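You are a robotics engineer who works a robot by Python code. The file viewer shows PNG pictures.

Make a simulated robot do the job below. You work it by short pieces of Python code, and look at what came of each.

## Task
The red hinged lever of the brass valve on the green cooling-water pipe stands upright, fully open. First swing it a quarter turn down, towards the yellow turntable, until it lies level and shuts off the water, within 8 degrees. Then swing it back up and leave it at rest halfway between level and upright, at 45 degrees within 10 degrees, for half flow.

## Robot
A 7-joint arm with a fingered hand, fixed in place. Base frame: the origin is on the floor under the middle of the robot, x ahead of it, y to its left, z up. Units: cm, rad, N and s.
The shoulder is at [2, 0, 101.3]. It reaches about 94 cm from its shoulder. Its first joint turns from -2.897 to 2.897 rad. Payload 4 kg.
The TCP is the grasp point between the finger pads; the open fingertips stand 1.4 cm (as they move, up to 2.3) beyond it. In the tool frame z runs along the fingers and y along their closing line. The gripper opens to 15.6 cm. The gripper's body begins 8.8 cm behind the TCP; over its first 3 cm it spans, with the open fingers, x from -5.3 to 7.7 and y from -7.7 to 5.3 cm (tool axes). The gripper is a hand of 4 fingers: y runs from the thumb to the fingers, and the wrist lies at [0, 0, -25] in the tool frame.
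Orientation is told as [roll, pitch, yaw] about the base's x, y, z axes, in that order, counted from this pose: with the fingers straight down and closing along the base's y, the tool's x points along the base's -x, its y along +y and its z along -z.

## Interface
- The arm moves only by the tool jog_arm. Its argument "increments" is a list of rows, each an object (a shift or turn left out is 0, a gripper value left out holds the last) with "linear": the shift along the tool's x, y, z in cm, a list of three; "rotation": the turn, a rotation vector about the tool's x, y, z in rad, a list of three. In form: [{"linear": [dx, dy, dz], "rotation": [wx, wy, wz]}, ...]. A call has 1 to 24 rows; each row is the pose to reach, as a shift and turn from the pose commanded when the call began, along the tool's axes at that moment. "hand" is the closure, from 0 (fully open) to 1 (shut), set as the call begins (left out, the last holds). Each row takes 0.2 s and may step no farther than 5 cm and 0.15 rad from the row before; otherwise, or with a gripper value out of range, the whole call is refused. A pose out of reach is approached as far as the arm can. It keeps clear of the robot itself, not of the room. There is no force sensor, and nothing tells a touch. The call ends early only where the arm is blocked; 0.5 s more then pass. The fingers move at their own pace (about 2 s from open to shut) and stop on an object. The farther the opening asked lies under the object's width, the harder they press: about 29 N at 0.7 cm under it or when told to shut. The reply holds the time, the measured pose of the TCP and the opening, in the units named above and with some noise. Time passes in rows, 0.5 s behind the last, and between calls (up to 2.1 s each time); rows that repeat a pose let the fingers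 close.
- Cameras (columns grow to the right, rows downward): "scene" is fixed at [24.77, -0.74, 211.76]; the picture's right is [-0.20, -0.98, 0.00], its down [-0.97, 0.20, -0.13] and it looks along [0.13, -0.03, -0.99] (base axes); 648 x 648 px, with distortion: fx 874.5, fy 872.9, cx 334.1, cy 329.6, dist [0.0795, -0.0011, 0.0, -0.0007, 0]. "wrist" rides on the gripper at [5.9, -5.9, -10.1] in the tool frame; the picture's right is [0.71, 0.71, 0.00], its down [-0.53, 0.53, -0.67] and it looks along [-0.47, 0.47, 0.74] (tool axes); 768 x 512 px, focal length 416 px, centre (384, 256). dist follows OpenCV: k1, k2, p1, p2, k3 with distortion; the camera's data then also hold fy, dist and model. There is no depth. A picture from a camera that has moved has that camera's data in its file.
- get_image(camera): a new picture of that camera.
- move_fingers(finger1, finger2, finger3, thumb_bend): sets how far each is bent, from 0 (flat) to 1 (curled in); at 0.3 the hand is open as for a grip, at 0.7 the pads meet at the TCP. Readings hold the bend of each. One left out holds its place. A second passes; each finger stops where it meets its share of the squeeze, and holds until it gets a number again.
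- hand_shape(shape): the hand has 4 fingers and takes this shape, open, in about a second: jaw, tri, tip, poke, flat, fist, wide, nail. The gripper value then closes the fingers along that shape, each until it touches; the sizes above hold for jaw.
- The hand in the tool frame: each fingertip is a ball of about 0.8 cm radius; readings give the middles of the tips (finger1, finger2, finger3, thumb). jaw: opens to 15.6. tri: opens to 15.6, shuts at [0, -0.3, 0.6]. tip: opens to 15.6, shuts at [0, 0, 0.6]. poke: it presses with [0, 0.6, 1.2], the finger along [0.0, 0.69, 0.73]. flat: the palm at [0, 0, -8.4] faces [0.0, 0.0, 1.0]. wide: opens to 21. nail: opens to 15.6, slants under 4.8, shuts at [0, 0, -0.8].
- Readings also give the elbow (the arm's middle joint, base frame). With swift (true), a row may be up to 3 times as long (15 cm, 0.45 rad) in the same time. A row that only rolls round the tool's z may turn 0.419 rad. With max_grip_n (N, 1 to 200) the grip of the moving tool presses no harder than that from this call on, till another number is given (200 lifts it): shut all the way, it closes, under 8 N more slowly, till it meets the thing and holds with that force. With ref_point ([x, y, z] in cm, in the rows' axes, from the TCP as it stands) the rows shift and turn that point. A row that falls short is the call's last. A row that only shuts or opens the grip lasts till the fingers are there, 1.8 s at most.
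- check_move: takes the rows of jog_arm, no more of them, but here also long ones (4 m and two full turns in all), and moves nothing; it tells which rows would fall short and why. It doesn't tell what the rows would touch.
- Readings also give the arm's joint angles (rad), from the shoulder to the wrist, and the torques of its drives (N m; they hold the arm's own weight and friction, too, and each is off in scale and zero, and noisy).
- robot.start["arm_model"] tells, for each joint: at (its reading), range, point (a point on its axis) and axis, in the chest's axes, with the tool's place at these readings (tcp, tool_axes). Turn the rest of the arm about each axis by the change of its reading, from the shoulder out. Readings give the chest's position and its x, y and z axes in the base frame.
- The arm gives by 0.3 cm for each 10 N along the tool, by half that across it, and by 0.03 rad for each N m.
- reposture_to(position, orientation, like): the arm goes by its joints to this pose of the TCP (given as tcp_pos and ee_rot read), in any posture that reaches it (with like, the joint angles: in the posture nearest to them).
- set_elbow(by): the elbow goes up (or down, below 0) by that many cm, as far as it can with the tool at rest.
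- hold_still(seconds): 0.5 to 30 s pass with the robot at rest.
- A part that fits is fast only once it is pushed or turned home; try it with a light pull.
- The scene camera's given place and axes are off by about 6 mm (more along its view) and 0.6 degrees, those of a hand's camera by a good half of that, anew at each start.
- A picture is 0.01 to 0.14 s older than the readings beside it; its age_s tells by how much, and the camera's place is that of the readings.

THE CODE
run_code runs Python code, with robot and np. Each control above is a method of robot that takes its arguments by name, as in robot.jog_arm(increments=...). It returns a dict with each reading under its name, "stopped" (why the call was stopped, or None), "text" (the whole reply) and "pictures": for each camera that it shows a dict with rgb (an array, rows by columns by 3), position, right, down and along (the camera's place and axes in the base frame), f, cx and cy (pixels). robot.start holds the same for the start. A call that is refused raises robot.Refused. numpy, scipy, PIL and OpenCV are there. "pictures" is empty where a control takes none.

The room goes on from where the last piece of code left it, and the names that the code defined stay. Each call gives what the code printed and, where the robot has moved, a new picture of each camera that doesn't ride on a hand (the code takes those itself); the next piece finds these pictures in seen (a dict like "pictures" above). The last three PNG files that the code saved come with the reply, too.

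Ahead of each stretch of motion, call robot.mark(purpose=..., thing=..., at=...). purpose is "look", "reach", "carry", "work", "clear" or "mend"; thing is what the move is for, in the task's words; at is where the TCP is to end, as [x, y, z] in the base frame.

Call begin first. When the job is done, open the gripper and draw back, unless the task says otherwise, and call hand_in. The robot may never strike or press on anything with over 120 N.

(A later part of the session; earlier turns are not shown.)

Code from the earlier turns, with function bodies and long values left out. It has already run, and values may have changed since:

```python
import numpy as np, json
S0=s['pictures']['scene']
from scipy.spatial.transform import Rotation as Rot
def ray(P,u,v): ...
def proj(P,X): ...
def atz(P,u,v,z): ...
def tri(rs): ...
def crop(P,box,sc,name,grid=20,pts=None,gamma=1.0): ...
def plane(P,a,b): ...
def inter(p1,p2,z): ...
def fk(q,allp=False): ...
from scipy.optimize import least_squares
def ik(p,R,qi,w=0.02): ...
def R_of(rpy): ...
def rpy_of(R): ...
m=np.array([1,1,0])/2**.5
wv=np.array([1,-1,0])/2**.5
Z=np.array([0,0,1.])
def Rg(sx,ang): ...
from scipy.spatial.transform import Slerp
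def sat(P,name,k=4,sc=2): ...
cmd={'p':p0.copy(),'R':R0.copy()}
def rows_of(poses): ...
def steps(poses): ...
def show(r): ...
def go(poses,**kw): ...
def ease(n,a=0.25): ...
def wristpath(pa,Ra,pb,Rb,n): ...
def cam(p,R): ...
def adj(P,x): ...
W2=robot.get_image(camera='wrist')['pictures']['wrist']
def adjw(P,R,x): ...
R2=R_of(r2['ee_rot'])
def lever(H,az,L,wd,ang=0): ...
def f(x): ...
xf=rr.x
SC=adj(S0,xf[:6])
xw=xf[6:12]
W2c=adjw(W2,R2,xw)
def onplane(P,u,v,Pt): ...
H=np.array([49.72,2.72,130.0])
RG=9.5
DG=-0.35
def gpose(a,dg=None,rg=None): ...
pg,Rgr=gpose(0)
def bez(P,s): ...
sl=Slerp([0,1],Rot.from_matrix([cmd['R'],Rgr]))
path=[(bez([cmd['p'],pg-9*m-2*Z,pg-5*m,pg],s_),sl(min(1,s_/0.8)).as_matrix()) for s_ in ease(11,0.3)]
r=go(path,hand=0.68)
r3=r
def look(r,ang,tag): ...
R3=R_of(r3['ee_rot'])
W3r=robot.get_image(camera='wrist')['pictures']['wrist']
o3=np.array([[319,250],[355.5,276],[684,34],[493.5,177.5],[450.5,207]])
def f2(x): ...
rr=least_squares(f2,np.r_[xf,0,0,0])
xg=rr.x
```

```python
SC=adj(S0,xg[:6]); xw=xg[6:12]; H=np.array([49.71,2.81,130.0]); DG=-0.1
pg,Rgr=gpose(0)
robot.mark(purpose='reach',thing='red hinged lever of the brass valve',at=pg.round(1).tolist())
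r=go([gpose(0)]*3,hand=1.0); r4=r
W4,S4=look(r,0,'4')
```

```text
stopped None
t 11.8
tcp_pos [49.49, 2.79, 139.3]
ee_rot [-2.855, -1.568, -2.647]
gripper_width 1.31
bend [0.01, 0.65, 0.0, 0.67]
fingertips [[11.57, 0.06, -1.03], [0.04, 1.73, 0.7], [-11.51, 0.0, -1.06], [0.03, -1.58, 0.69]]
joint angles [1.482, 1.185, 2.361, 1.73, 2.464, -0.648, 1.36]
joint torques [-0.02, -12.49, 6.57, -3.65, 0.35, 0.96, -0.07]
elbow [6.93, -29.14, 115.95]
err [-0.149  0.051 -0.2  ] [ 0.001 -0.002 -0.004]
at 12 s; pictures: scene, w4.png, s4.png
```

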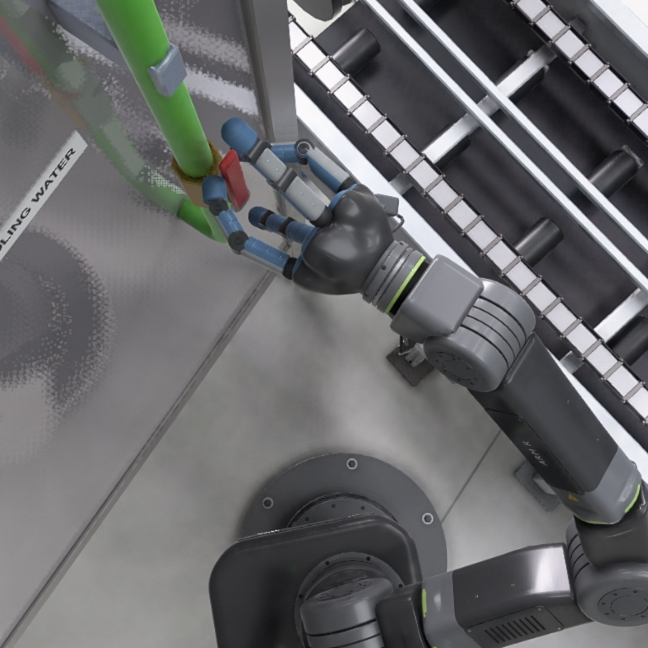

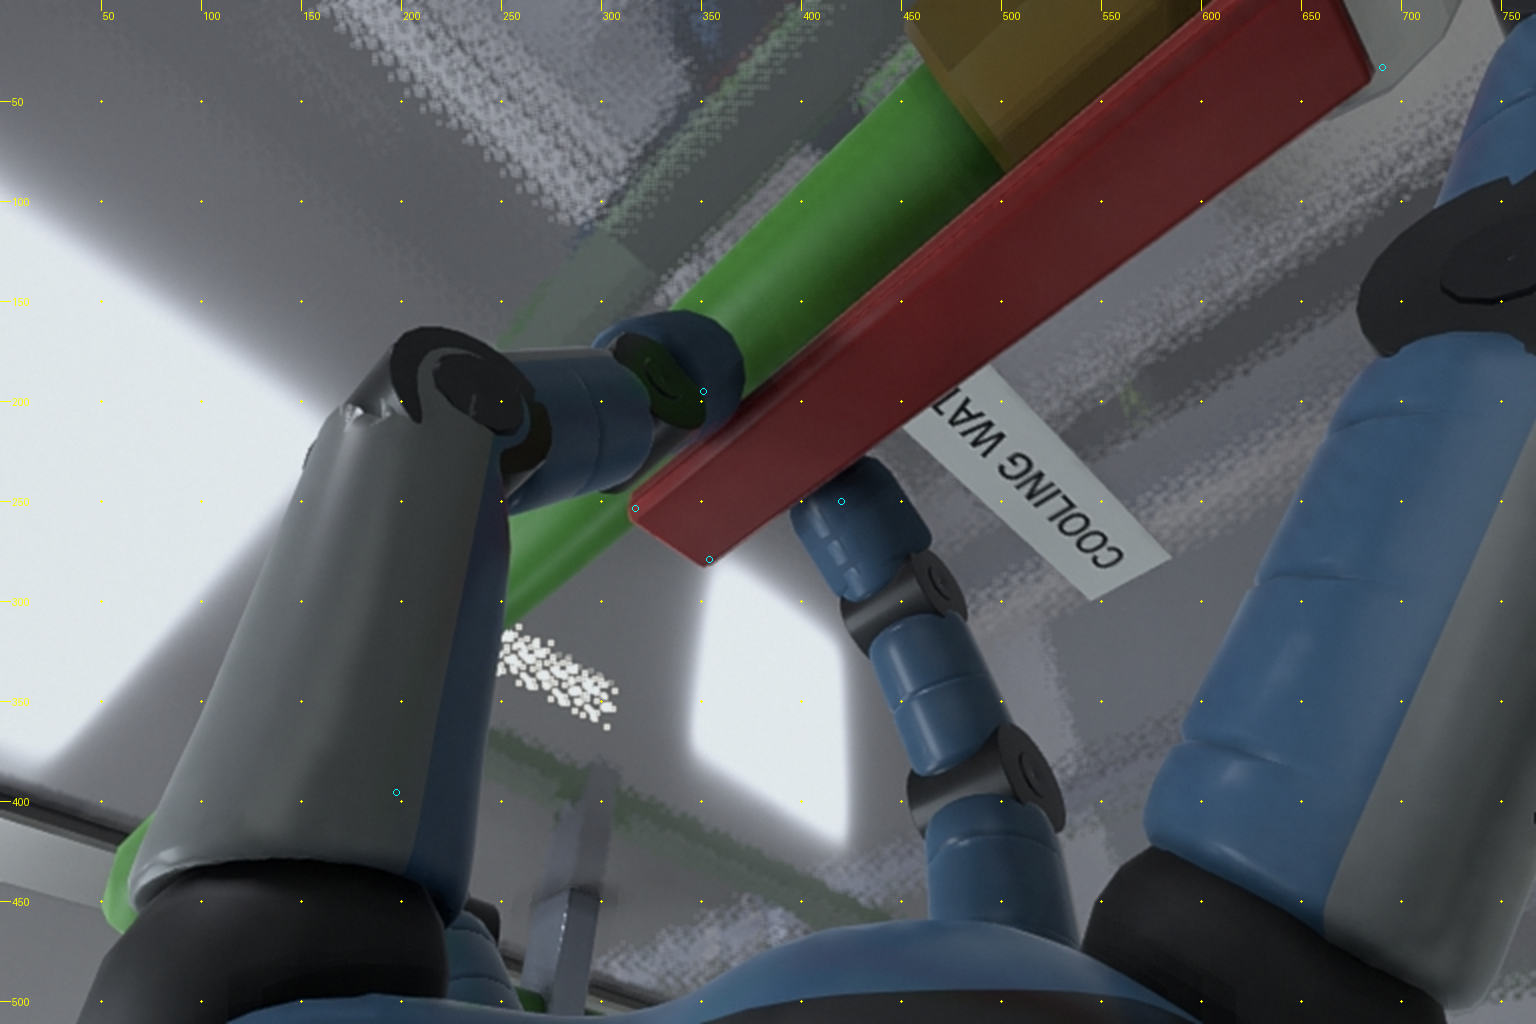

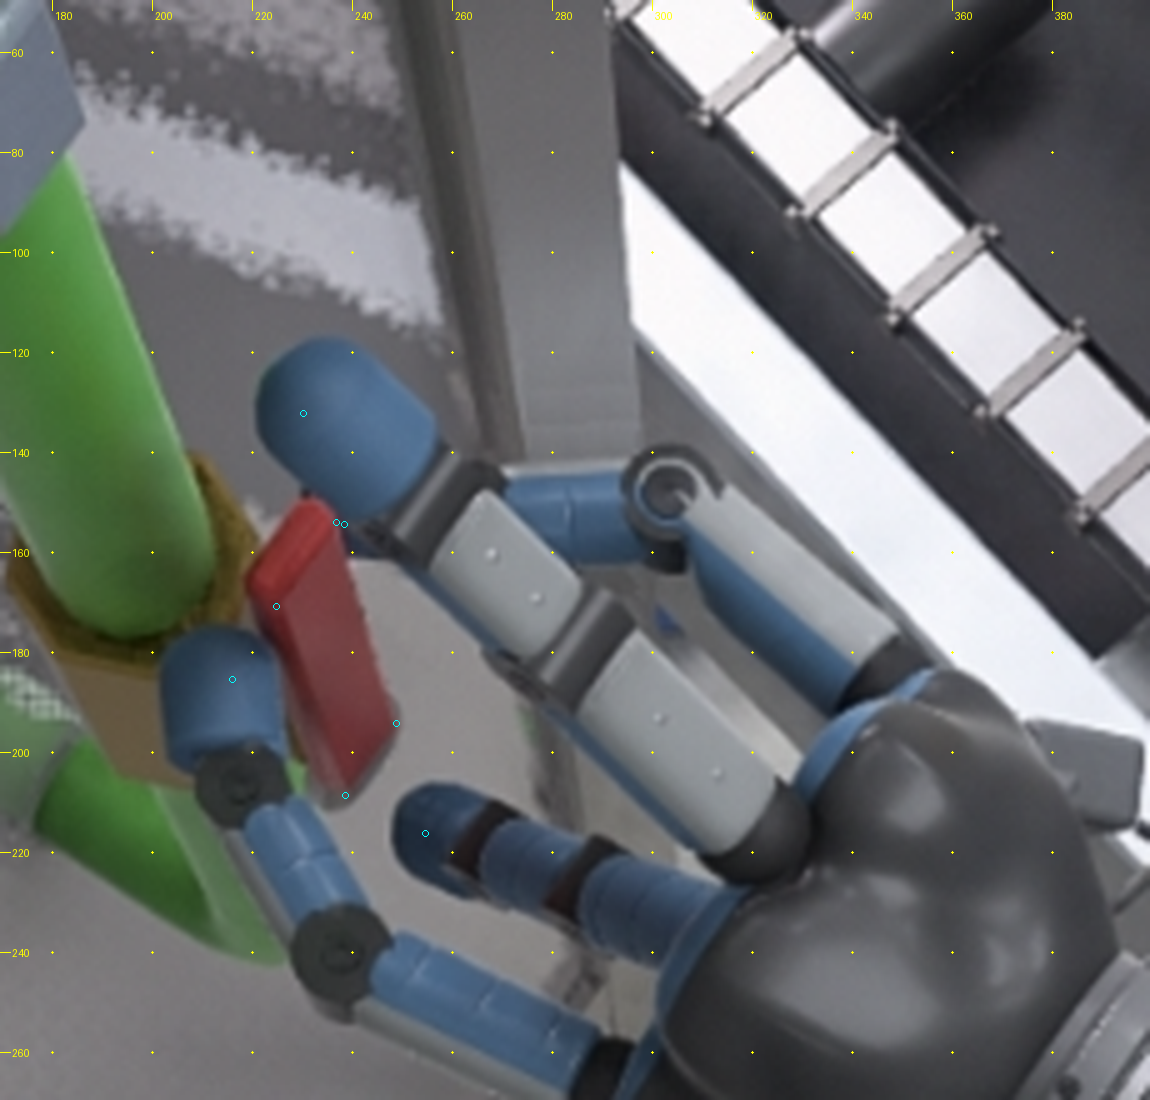

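```python
path=[gpose(90*s_) for s_ in ease(20,0.2)]; print(steps(path))
robot.mark(purpose='work',thing='red hinged lever of the brass valve',at=path[-1][0].round(1).tolist())
r=go(path); r5=r
W5,S5=look(r,90,'5')
```

```text
(np.float64(0.9322858122209642), 0.09817477042468134)
stopped None
t 16.2
tcp_pos [56.21, -3.81, 130.37]
ee_rot [1.58, -0.006, -0.775]
gripper_width 1.4
bend [0.15, 0.65, 0.27, 0.67]
fingertips [[10.37, 0.01, -0.42], [0.12, 1.63, 0.57], [-9.01, -0.04, 0.52], [0.06, -1.29, 0.49]]
joint angles [1.461, 1.321, 2.135, 1.691, 2.656, -0.625, 2.515]
joint torques [2.49, -13.42, 2.65, -3.03, -0.72, 0.11, 0.06]
elbow [8.47, -30.45, 111.27]
err [-0.147  0.168  0.37 ] [ 0.002 -0.011  0.01 ]
at 16 s; pictures: scene, w5.png, s5.png
```

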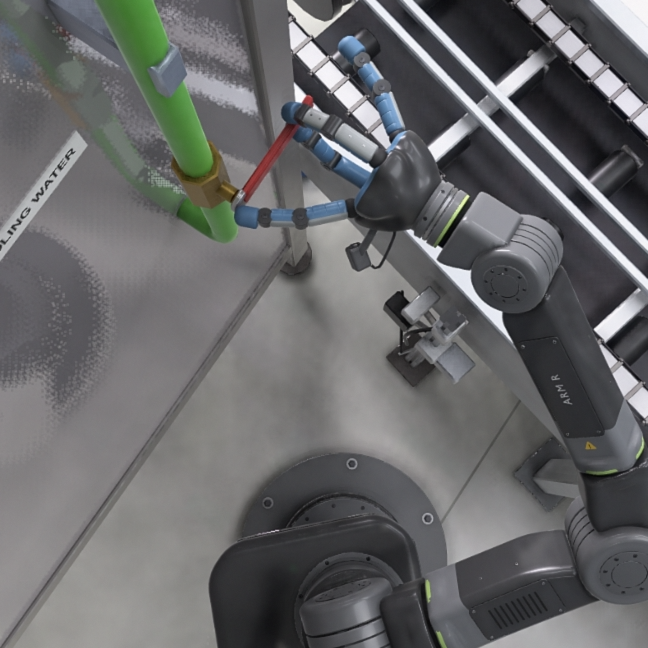

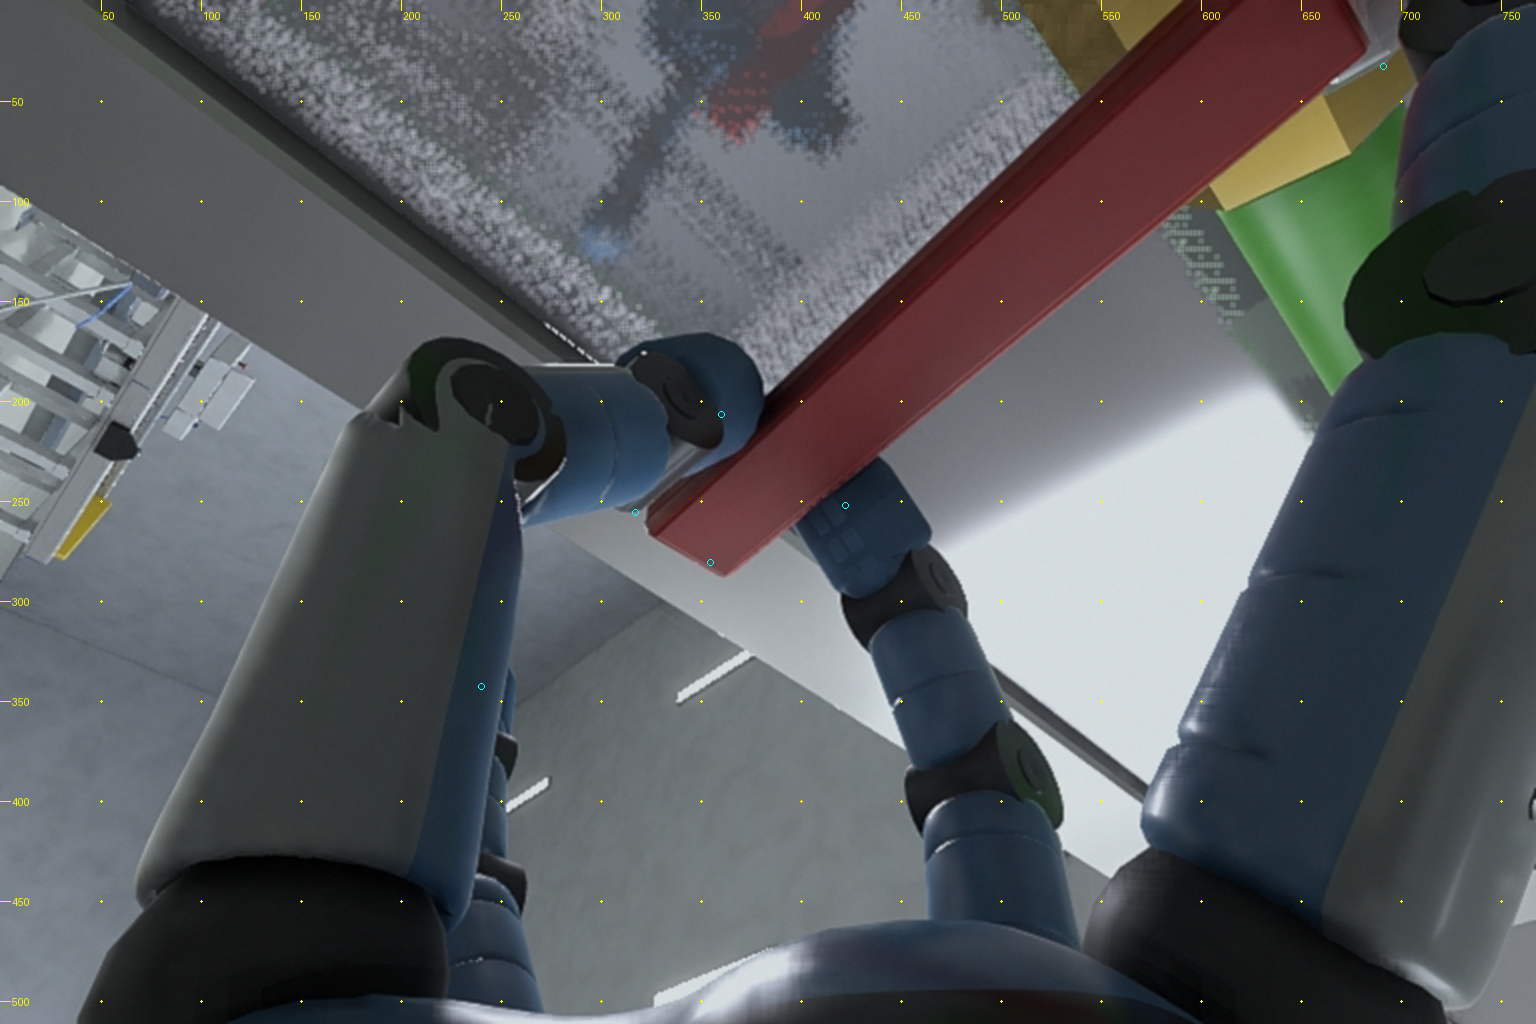

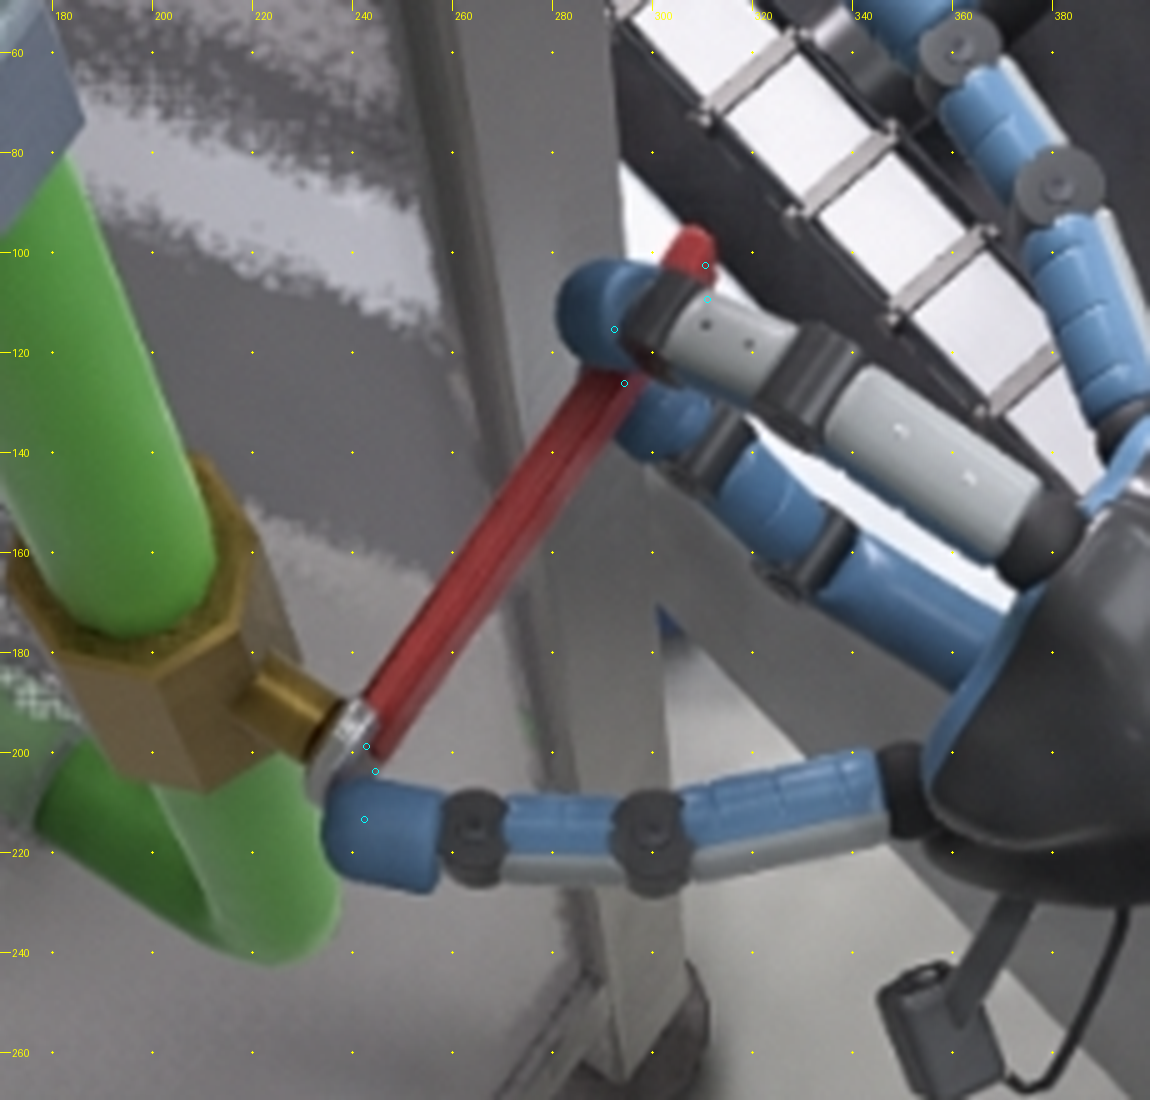

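```python
def ang_of(P,a,b):
    A=onplane(P,*a,H)-H;B=onplane(P,*b,H)-H; d=B-A
    return round(float(np.degrees(np.arctan2(d@wv,d@Z))),1),(A@np.c_[wv,Z]),(B@np.c_[wv,Z])
print('upright ref',ang_of(W4,(684,39),(352,283)))
print('now edge',ang_of(W5,(682,25),(361,287)))
tp=(onplane(W5,361,287,H)+onplane(W5,323.5,265,H))/2-H; print('tip',np.degrees(np.arctan2(tp@wv,tp@Z)),np.linalg.norm(tp))
crop(S5,(280,80,330,130),16,'a.png',grid=5,pts=np.r_[[proj(S5,lever(H+0.33*m,np.pi/4,11.75,1.75,np.radians(a))[1])[0] for a in (80,85,90)]])
```

```text
upright ref (-0.3, array([-0.88 ,  0.252]), array([-0.94 , 11.798]))
now edge (86.5, array([0.096, 0.639]), array([11.581,  1.351]))
tip 87.49353244845176 11.647059058267173
at 16 s; pictures: a.png
```

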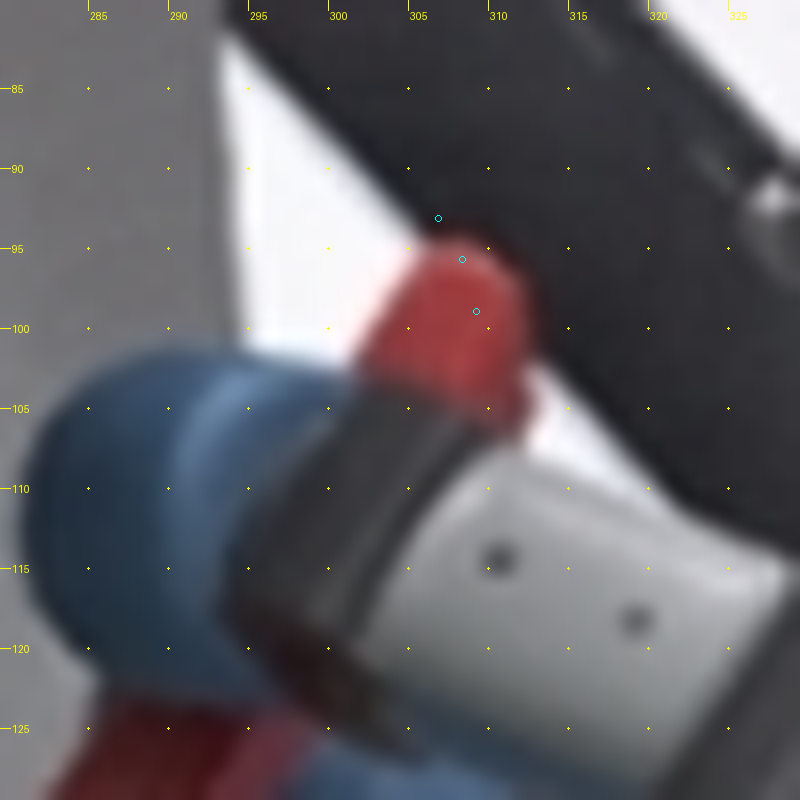

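```python
path=[gpose(a) for a in (91.5,93)]
robot.mark(purpose='work',thing='red hinged lever of the brass valve',at=path[-1][0].round(1).tolist())
r=go(path); r6=r
W6,S6=look(r,90,'6')
def redmask(P):
    a=P['rgb'].astype(float); return (a[...,0]>1.5*a[...,1]+5)&(a[...,0]>1.4*a[...,2])&(a[...,0]>40)
def edge_angle(P,cols=range(460,660,4)):
    mk=redmask(P); pts=[]
    for u in cols:
        v=np.nonzero(mk[:300,u])[0]
        if len(v)>10: pts.append((onplane(P,u,v.max()+.5,H)-H)@np.c_[wv,Z])
    pts=np.array(pts); c=pts.mean(0); d=np.linalg.svd(pts-c)[2][0]; d*=np.sign(d@c)
    return round(float(np.degrees(np.arctan2(d[0],d[1]))),1),float(np.std((pts-c)@[d[1],-d[0]]).round(3))
print([edge_angle(W) for W in (W4,W5,W6)])
```

```text
stopped None
t 17.0
tcp_pos [56.2, -3.76, 129.88]
ee_rot [1.582, 0.042, -0.775]
gripper_width 1.38
bend [0.15, 0.65, 0.27, 0.67]
fingertips [[10.37, 0.01, -0.42], [0.12, 1.63, 0.57], [-9.01, -0.04, 0.52], [0.0, -1.18, 0.54]]
joint angles [1.471, 1.323, 2.124, 1.707, 2.672, -0.613, 2.55]
joint torques [3.01, -13.07, 2.95, -2.66, -0.63, -0.1, 0.06]
elbow [8.56, -30.65, 111.16]
err [-0.148  0.209  0.377] [ 0.001 -0.015  0.01 ]
[(-0.2, 0.008), (86.4, 0.008), (89.1, 0.008)]
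at 17 s; pictures: scene, w6.png, s6.png
```

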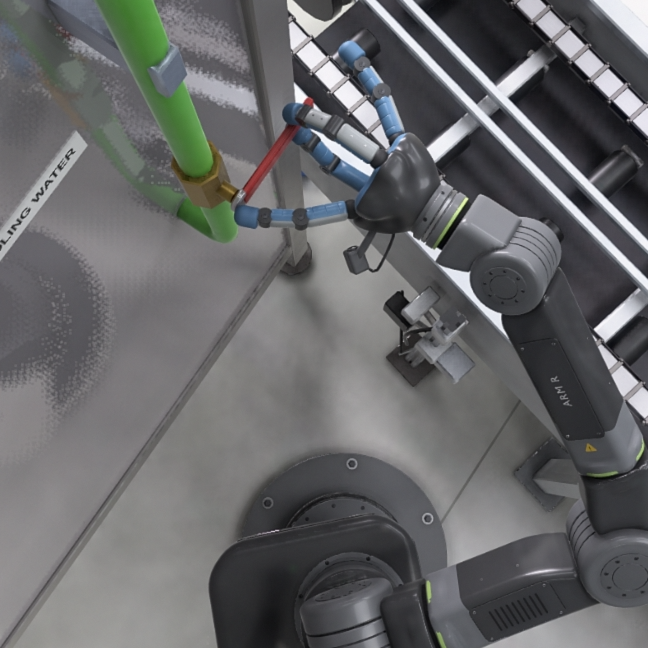

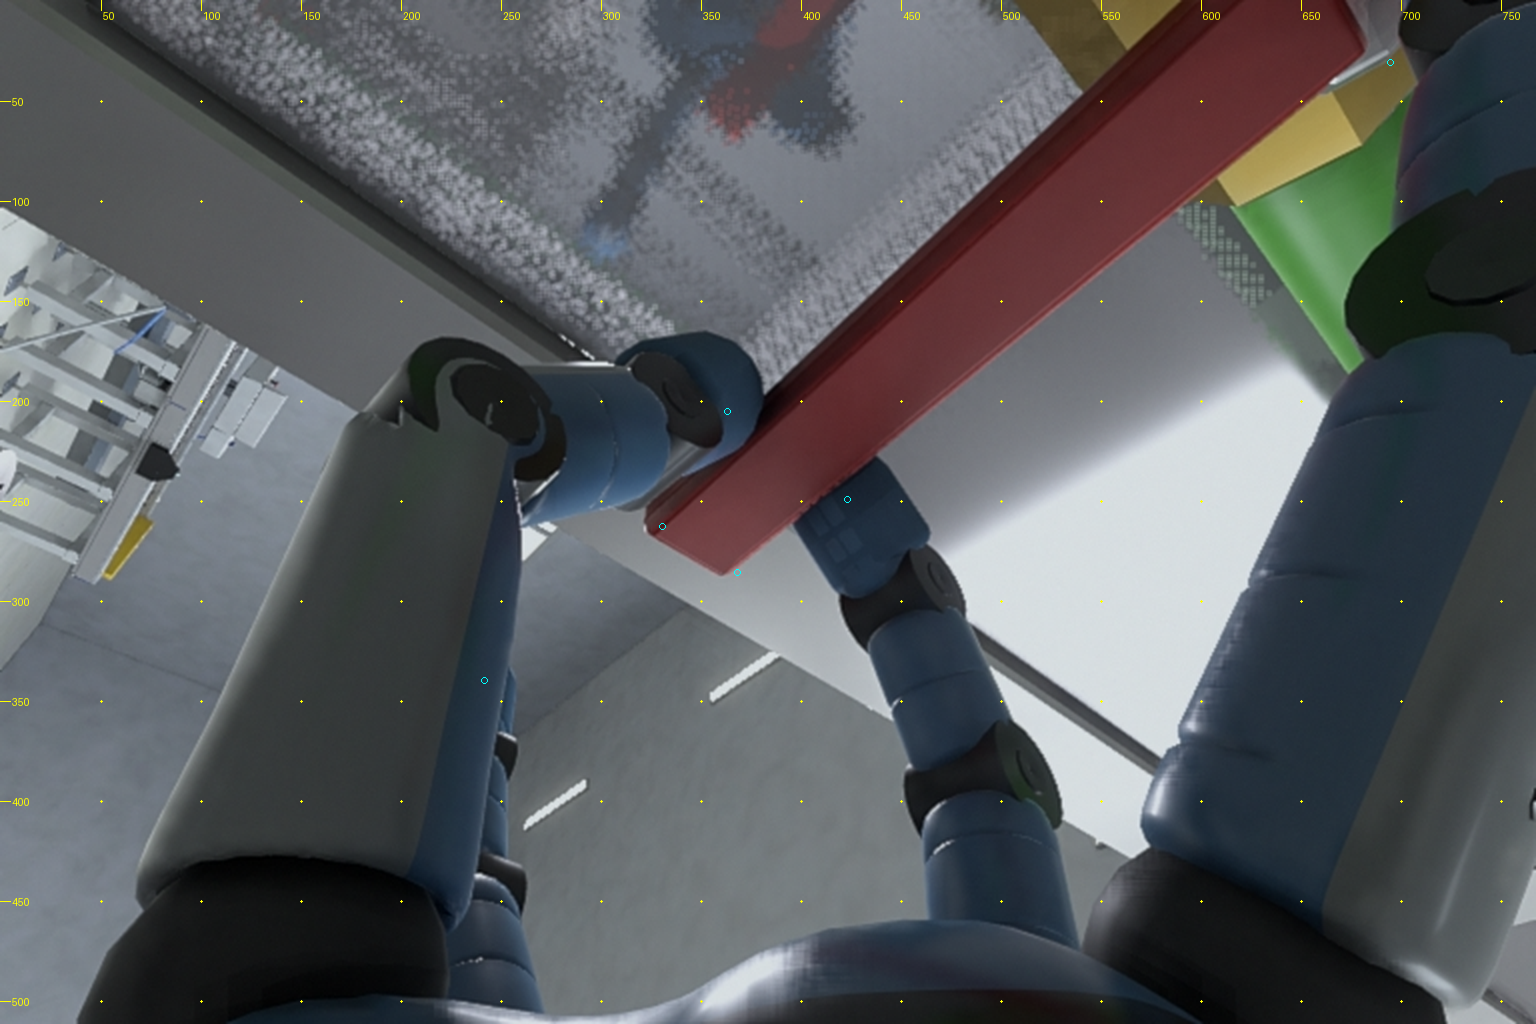

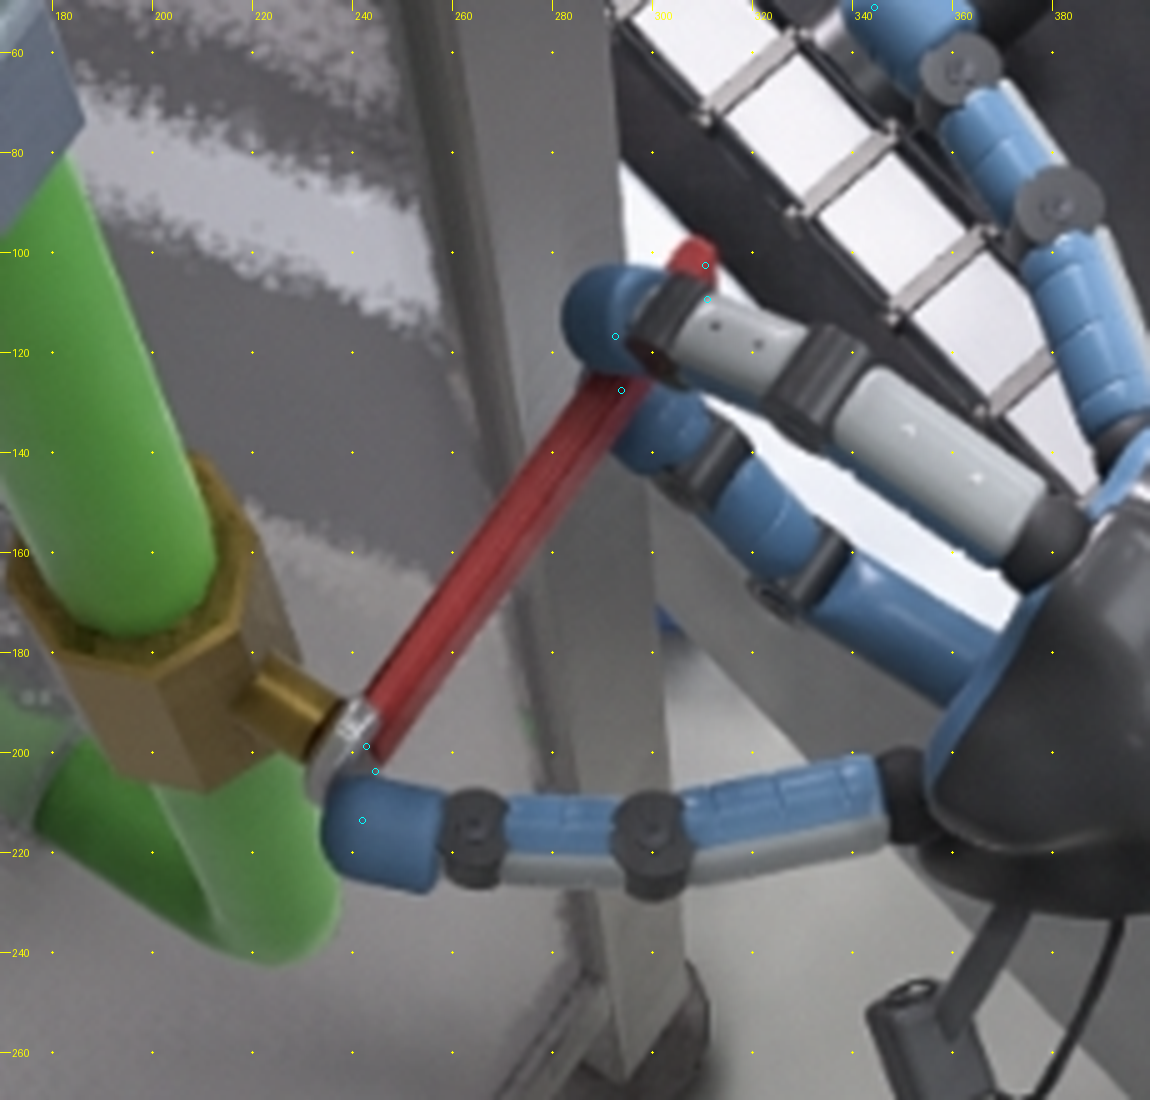

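```python
path=[gpose(93-51*s_) for s_ in ease(12,0.25)]; print(steps(path))
robot.mark(purpose='work',thing='red hinged lever of the brass valve',at=path[-1][0].round(1).tolist())
r=go(path); r7=r
W7,S7=look(r,45,'7'); print(edge_angle(W7))
```

```text
(np.float64(0.9391860236896523), 0.09890199094634557)
stopped None
t 19.9
tcp_pos [54.12, -1.85, 136.79]
ee_rot [1.54, -0.838, -0.761]
gripper_width 1.39
bend [0.15, 0.68, 0.27, 0.67]
fingertips [[10.27, -0.02, -0.29], [-0.1, 1.34, 0.5], [-9.01, -0.04, 0.52], [-0.01, -1.58, 0.78]]
joint angles [1.372, 1.279, 2.307, 1.6, 2.419, -0.757, 1.969]
joint torques [-0.53, -16.65, 11.89, -3.96, 0.99, 4.08, -0.07]
elbow [10.98, -29.26, 113.29]
err [-0.014 -0.094 -0.27 ] [-0.015  0.014  0.002]
(44.6, 0.009)
at 20 s; pictures: scene, w7.png, s7.png
```

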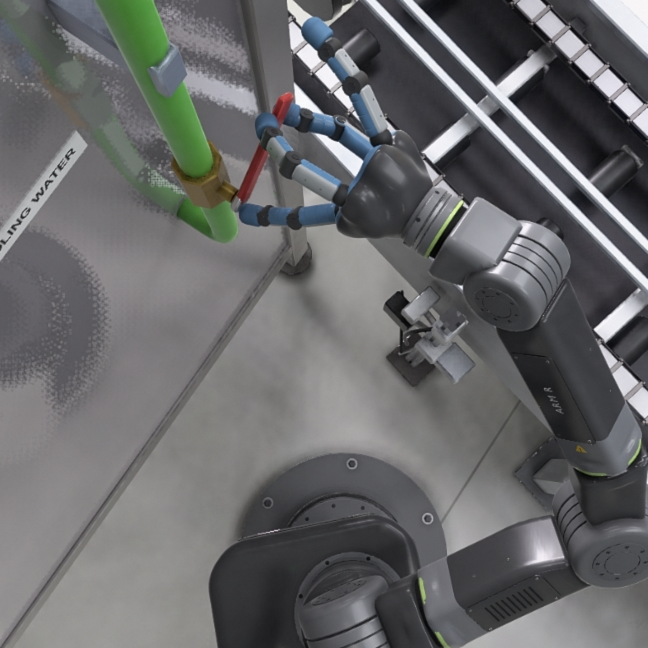

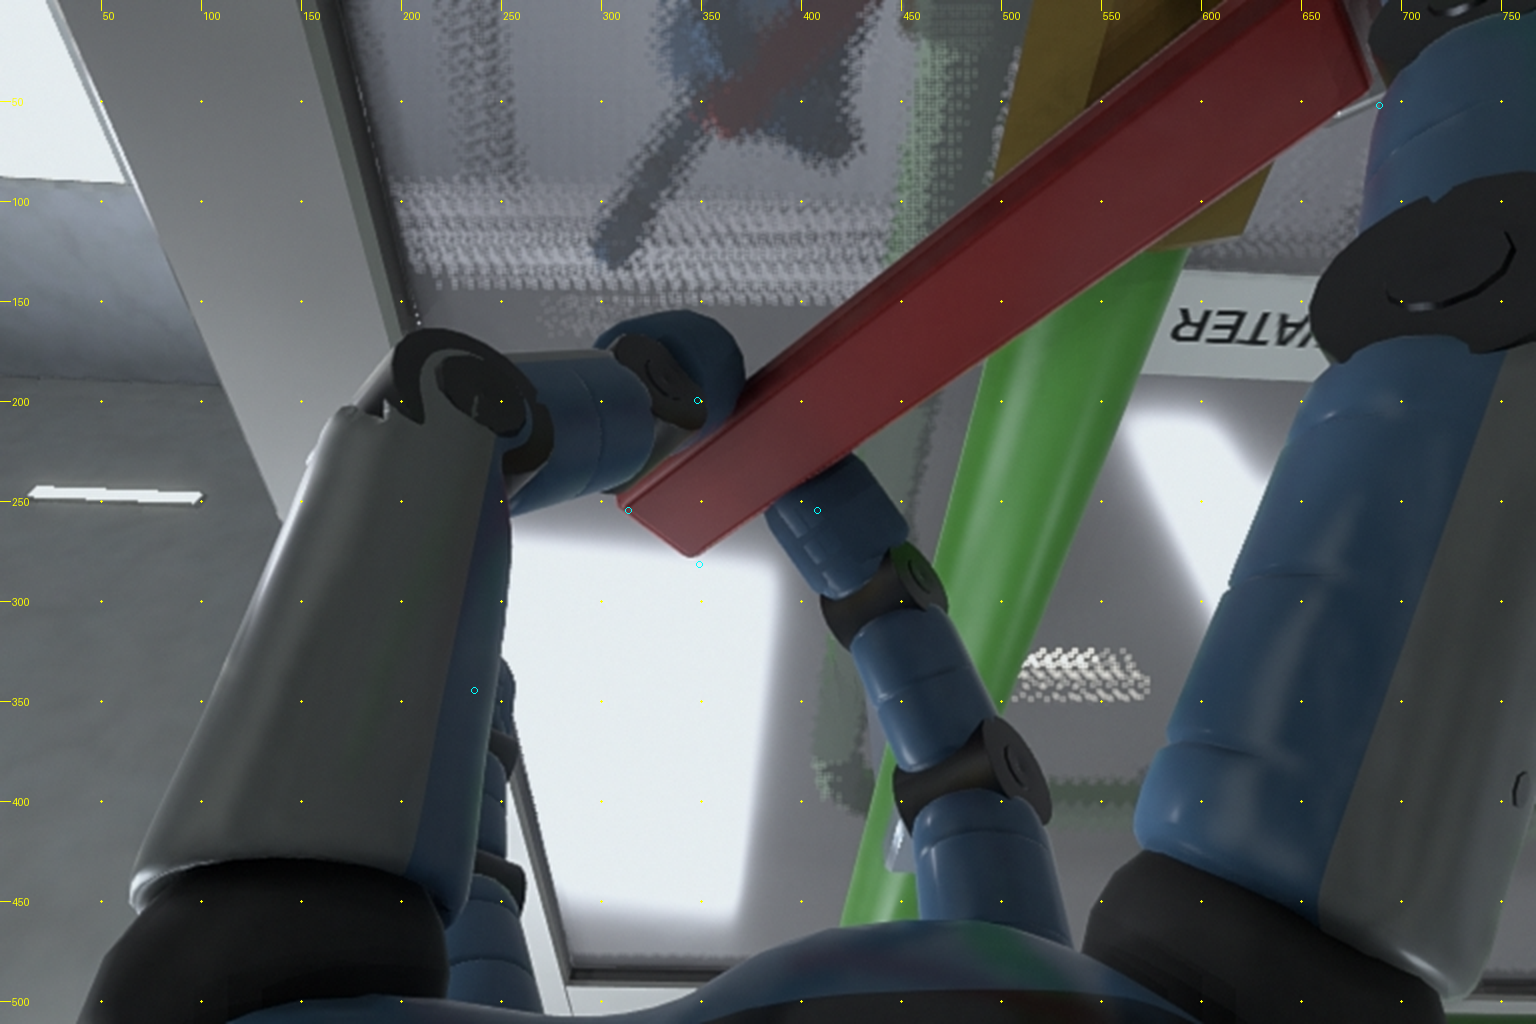

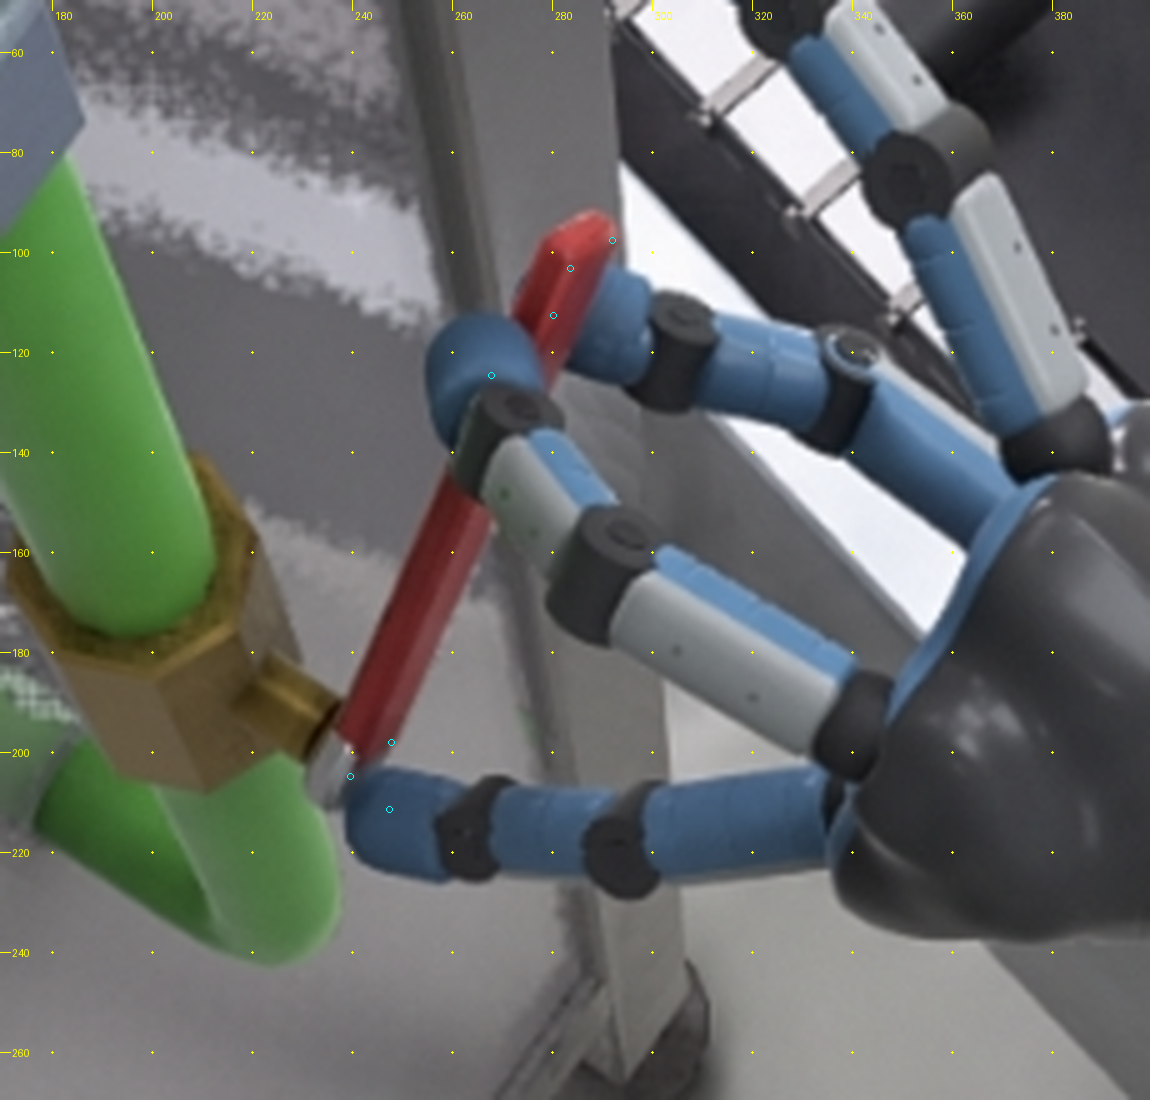

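```python
path=[gpose(44),gpose(44.5)]+[gpose(44.5,dg=DG-15*s_) for s_ in ease(9,0.35)]; print(steps(path))
robot.mark(purpose='clear',thing='red hinged lever of the brass valve',at=path[-1][0].round(1).tolist())
r=go(path,hand=0.0); r8=r
W8,S8=look(r,45,'8')
```

```text
(np.float64(2.5641025641025625), 0.03490658503988656)
stopped None
t 22.5
tcp_pos [43.64, -12.55, 136.67]
ee_rot [1.576, -0.792, -0.789]
gripper_width 15.56
bend [0.06, 0.3, 0.01, 0.3]
fingertips [[11.14, 0.06, -0.83], [-0.04, 8.64, 0.64], [-11.36, 0.01, -1.15], [-0.01, -8.52, 0.63]]
joint angles [1.607, 1.456, 2.477, 1.656, 2.524, -0.988, 1.941]
joint torques [0.24, -15.54, 5.74, -1.78, 0.48, 0.93, -0.08]
elbow [3.04, -32.04, 107.91]
err [-0.101  0.026 -0.106] [ 0.004 -0.001  0.   ]
at 23 s; pictures: scene, w8.png, s8.png
```

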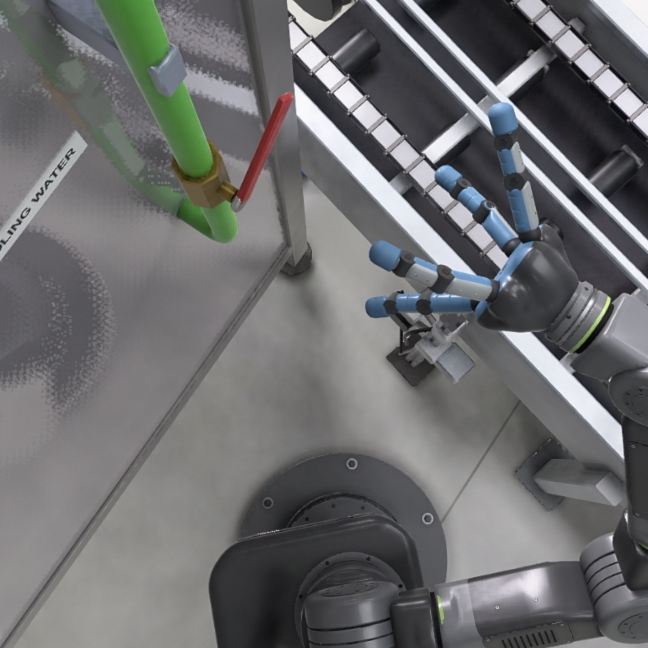

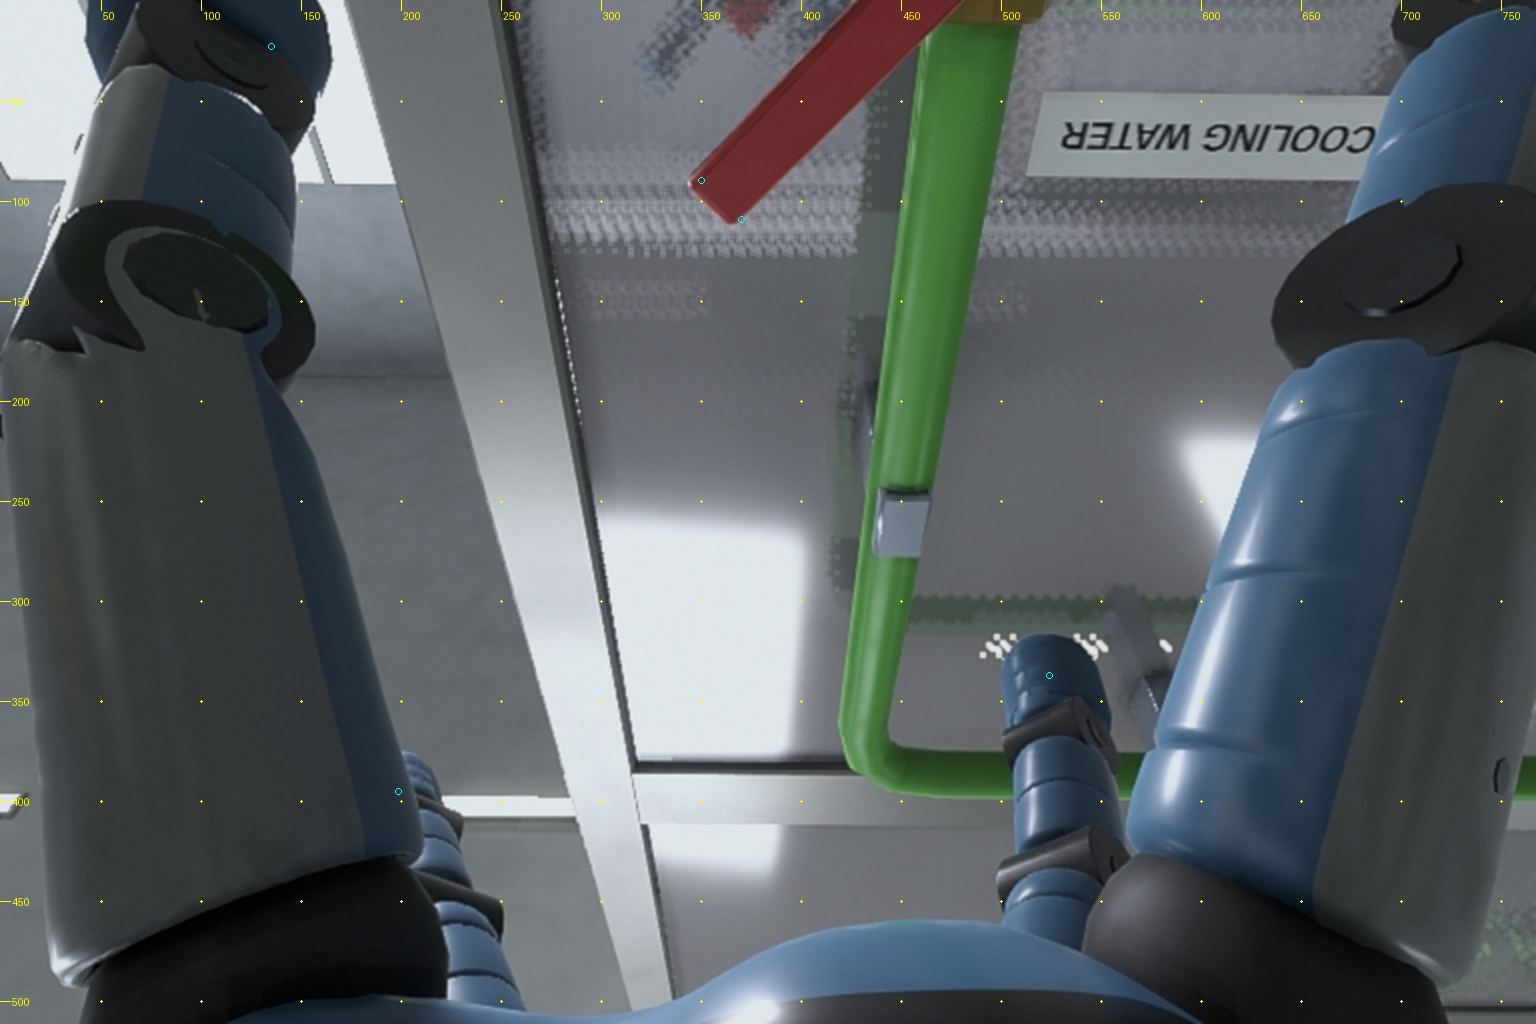

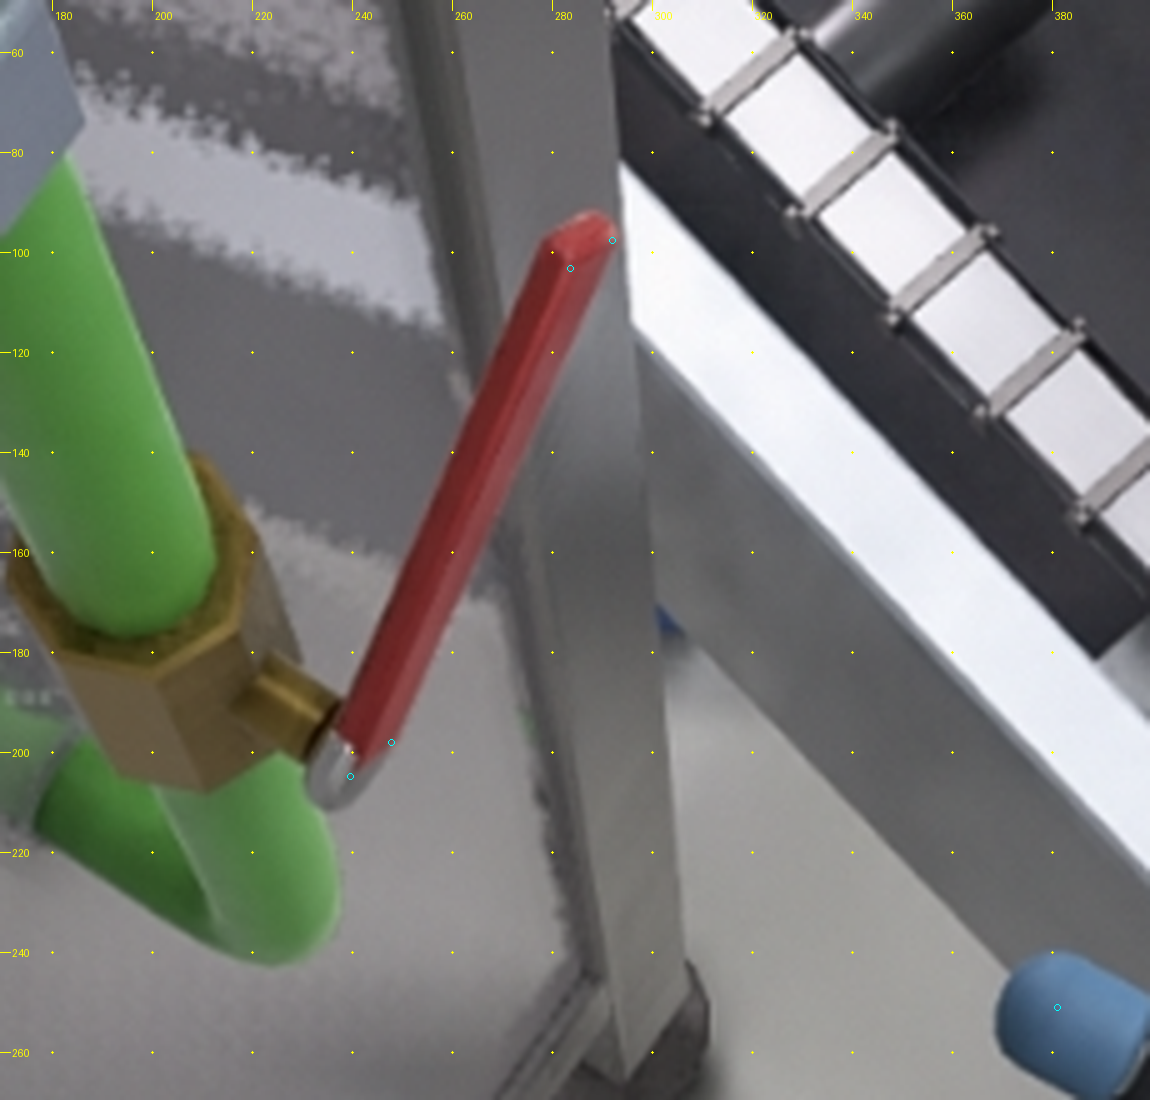

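```python
print('wrist',edge_angle(W8,range(376,460,2)))
for P,uv in ((S8,(288,100)),(W8,(355,102))):
    tp=onplane(P,*uv,H)-H; print(np.degrees(np.arctan2(tp@wv,tp@Z)),np.linalg.norm(tp))
print('mask shift',[np.array(np.nonzero(redmask(S)[88:104,270:300])).mean(1) for S in (S7,S8)])
```

```text
wrist (44.8, 0.014)
44.72137283077691 11.61961210865336
45.3323119726609 11.925643261578209
mask shift [array([10.687, 14.724]), array([10.775, 14.791])]
at 23 s; pictures: none, as the robot has not moved
```

Request:
hand_in()

```text
Handed in.
```

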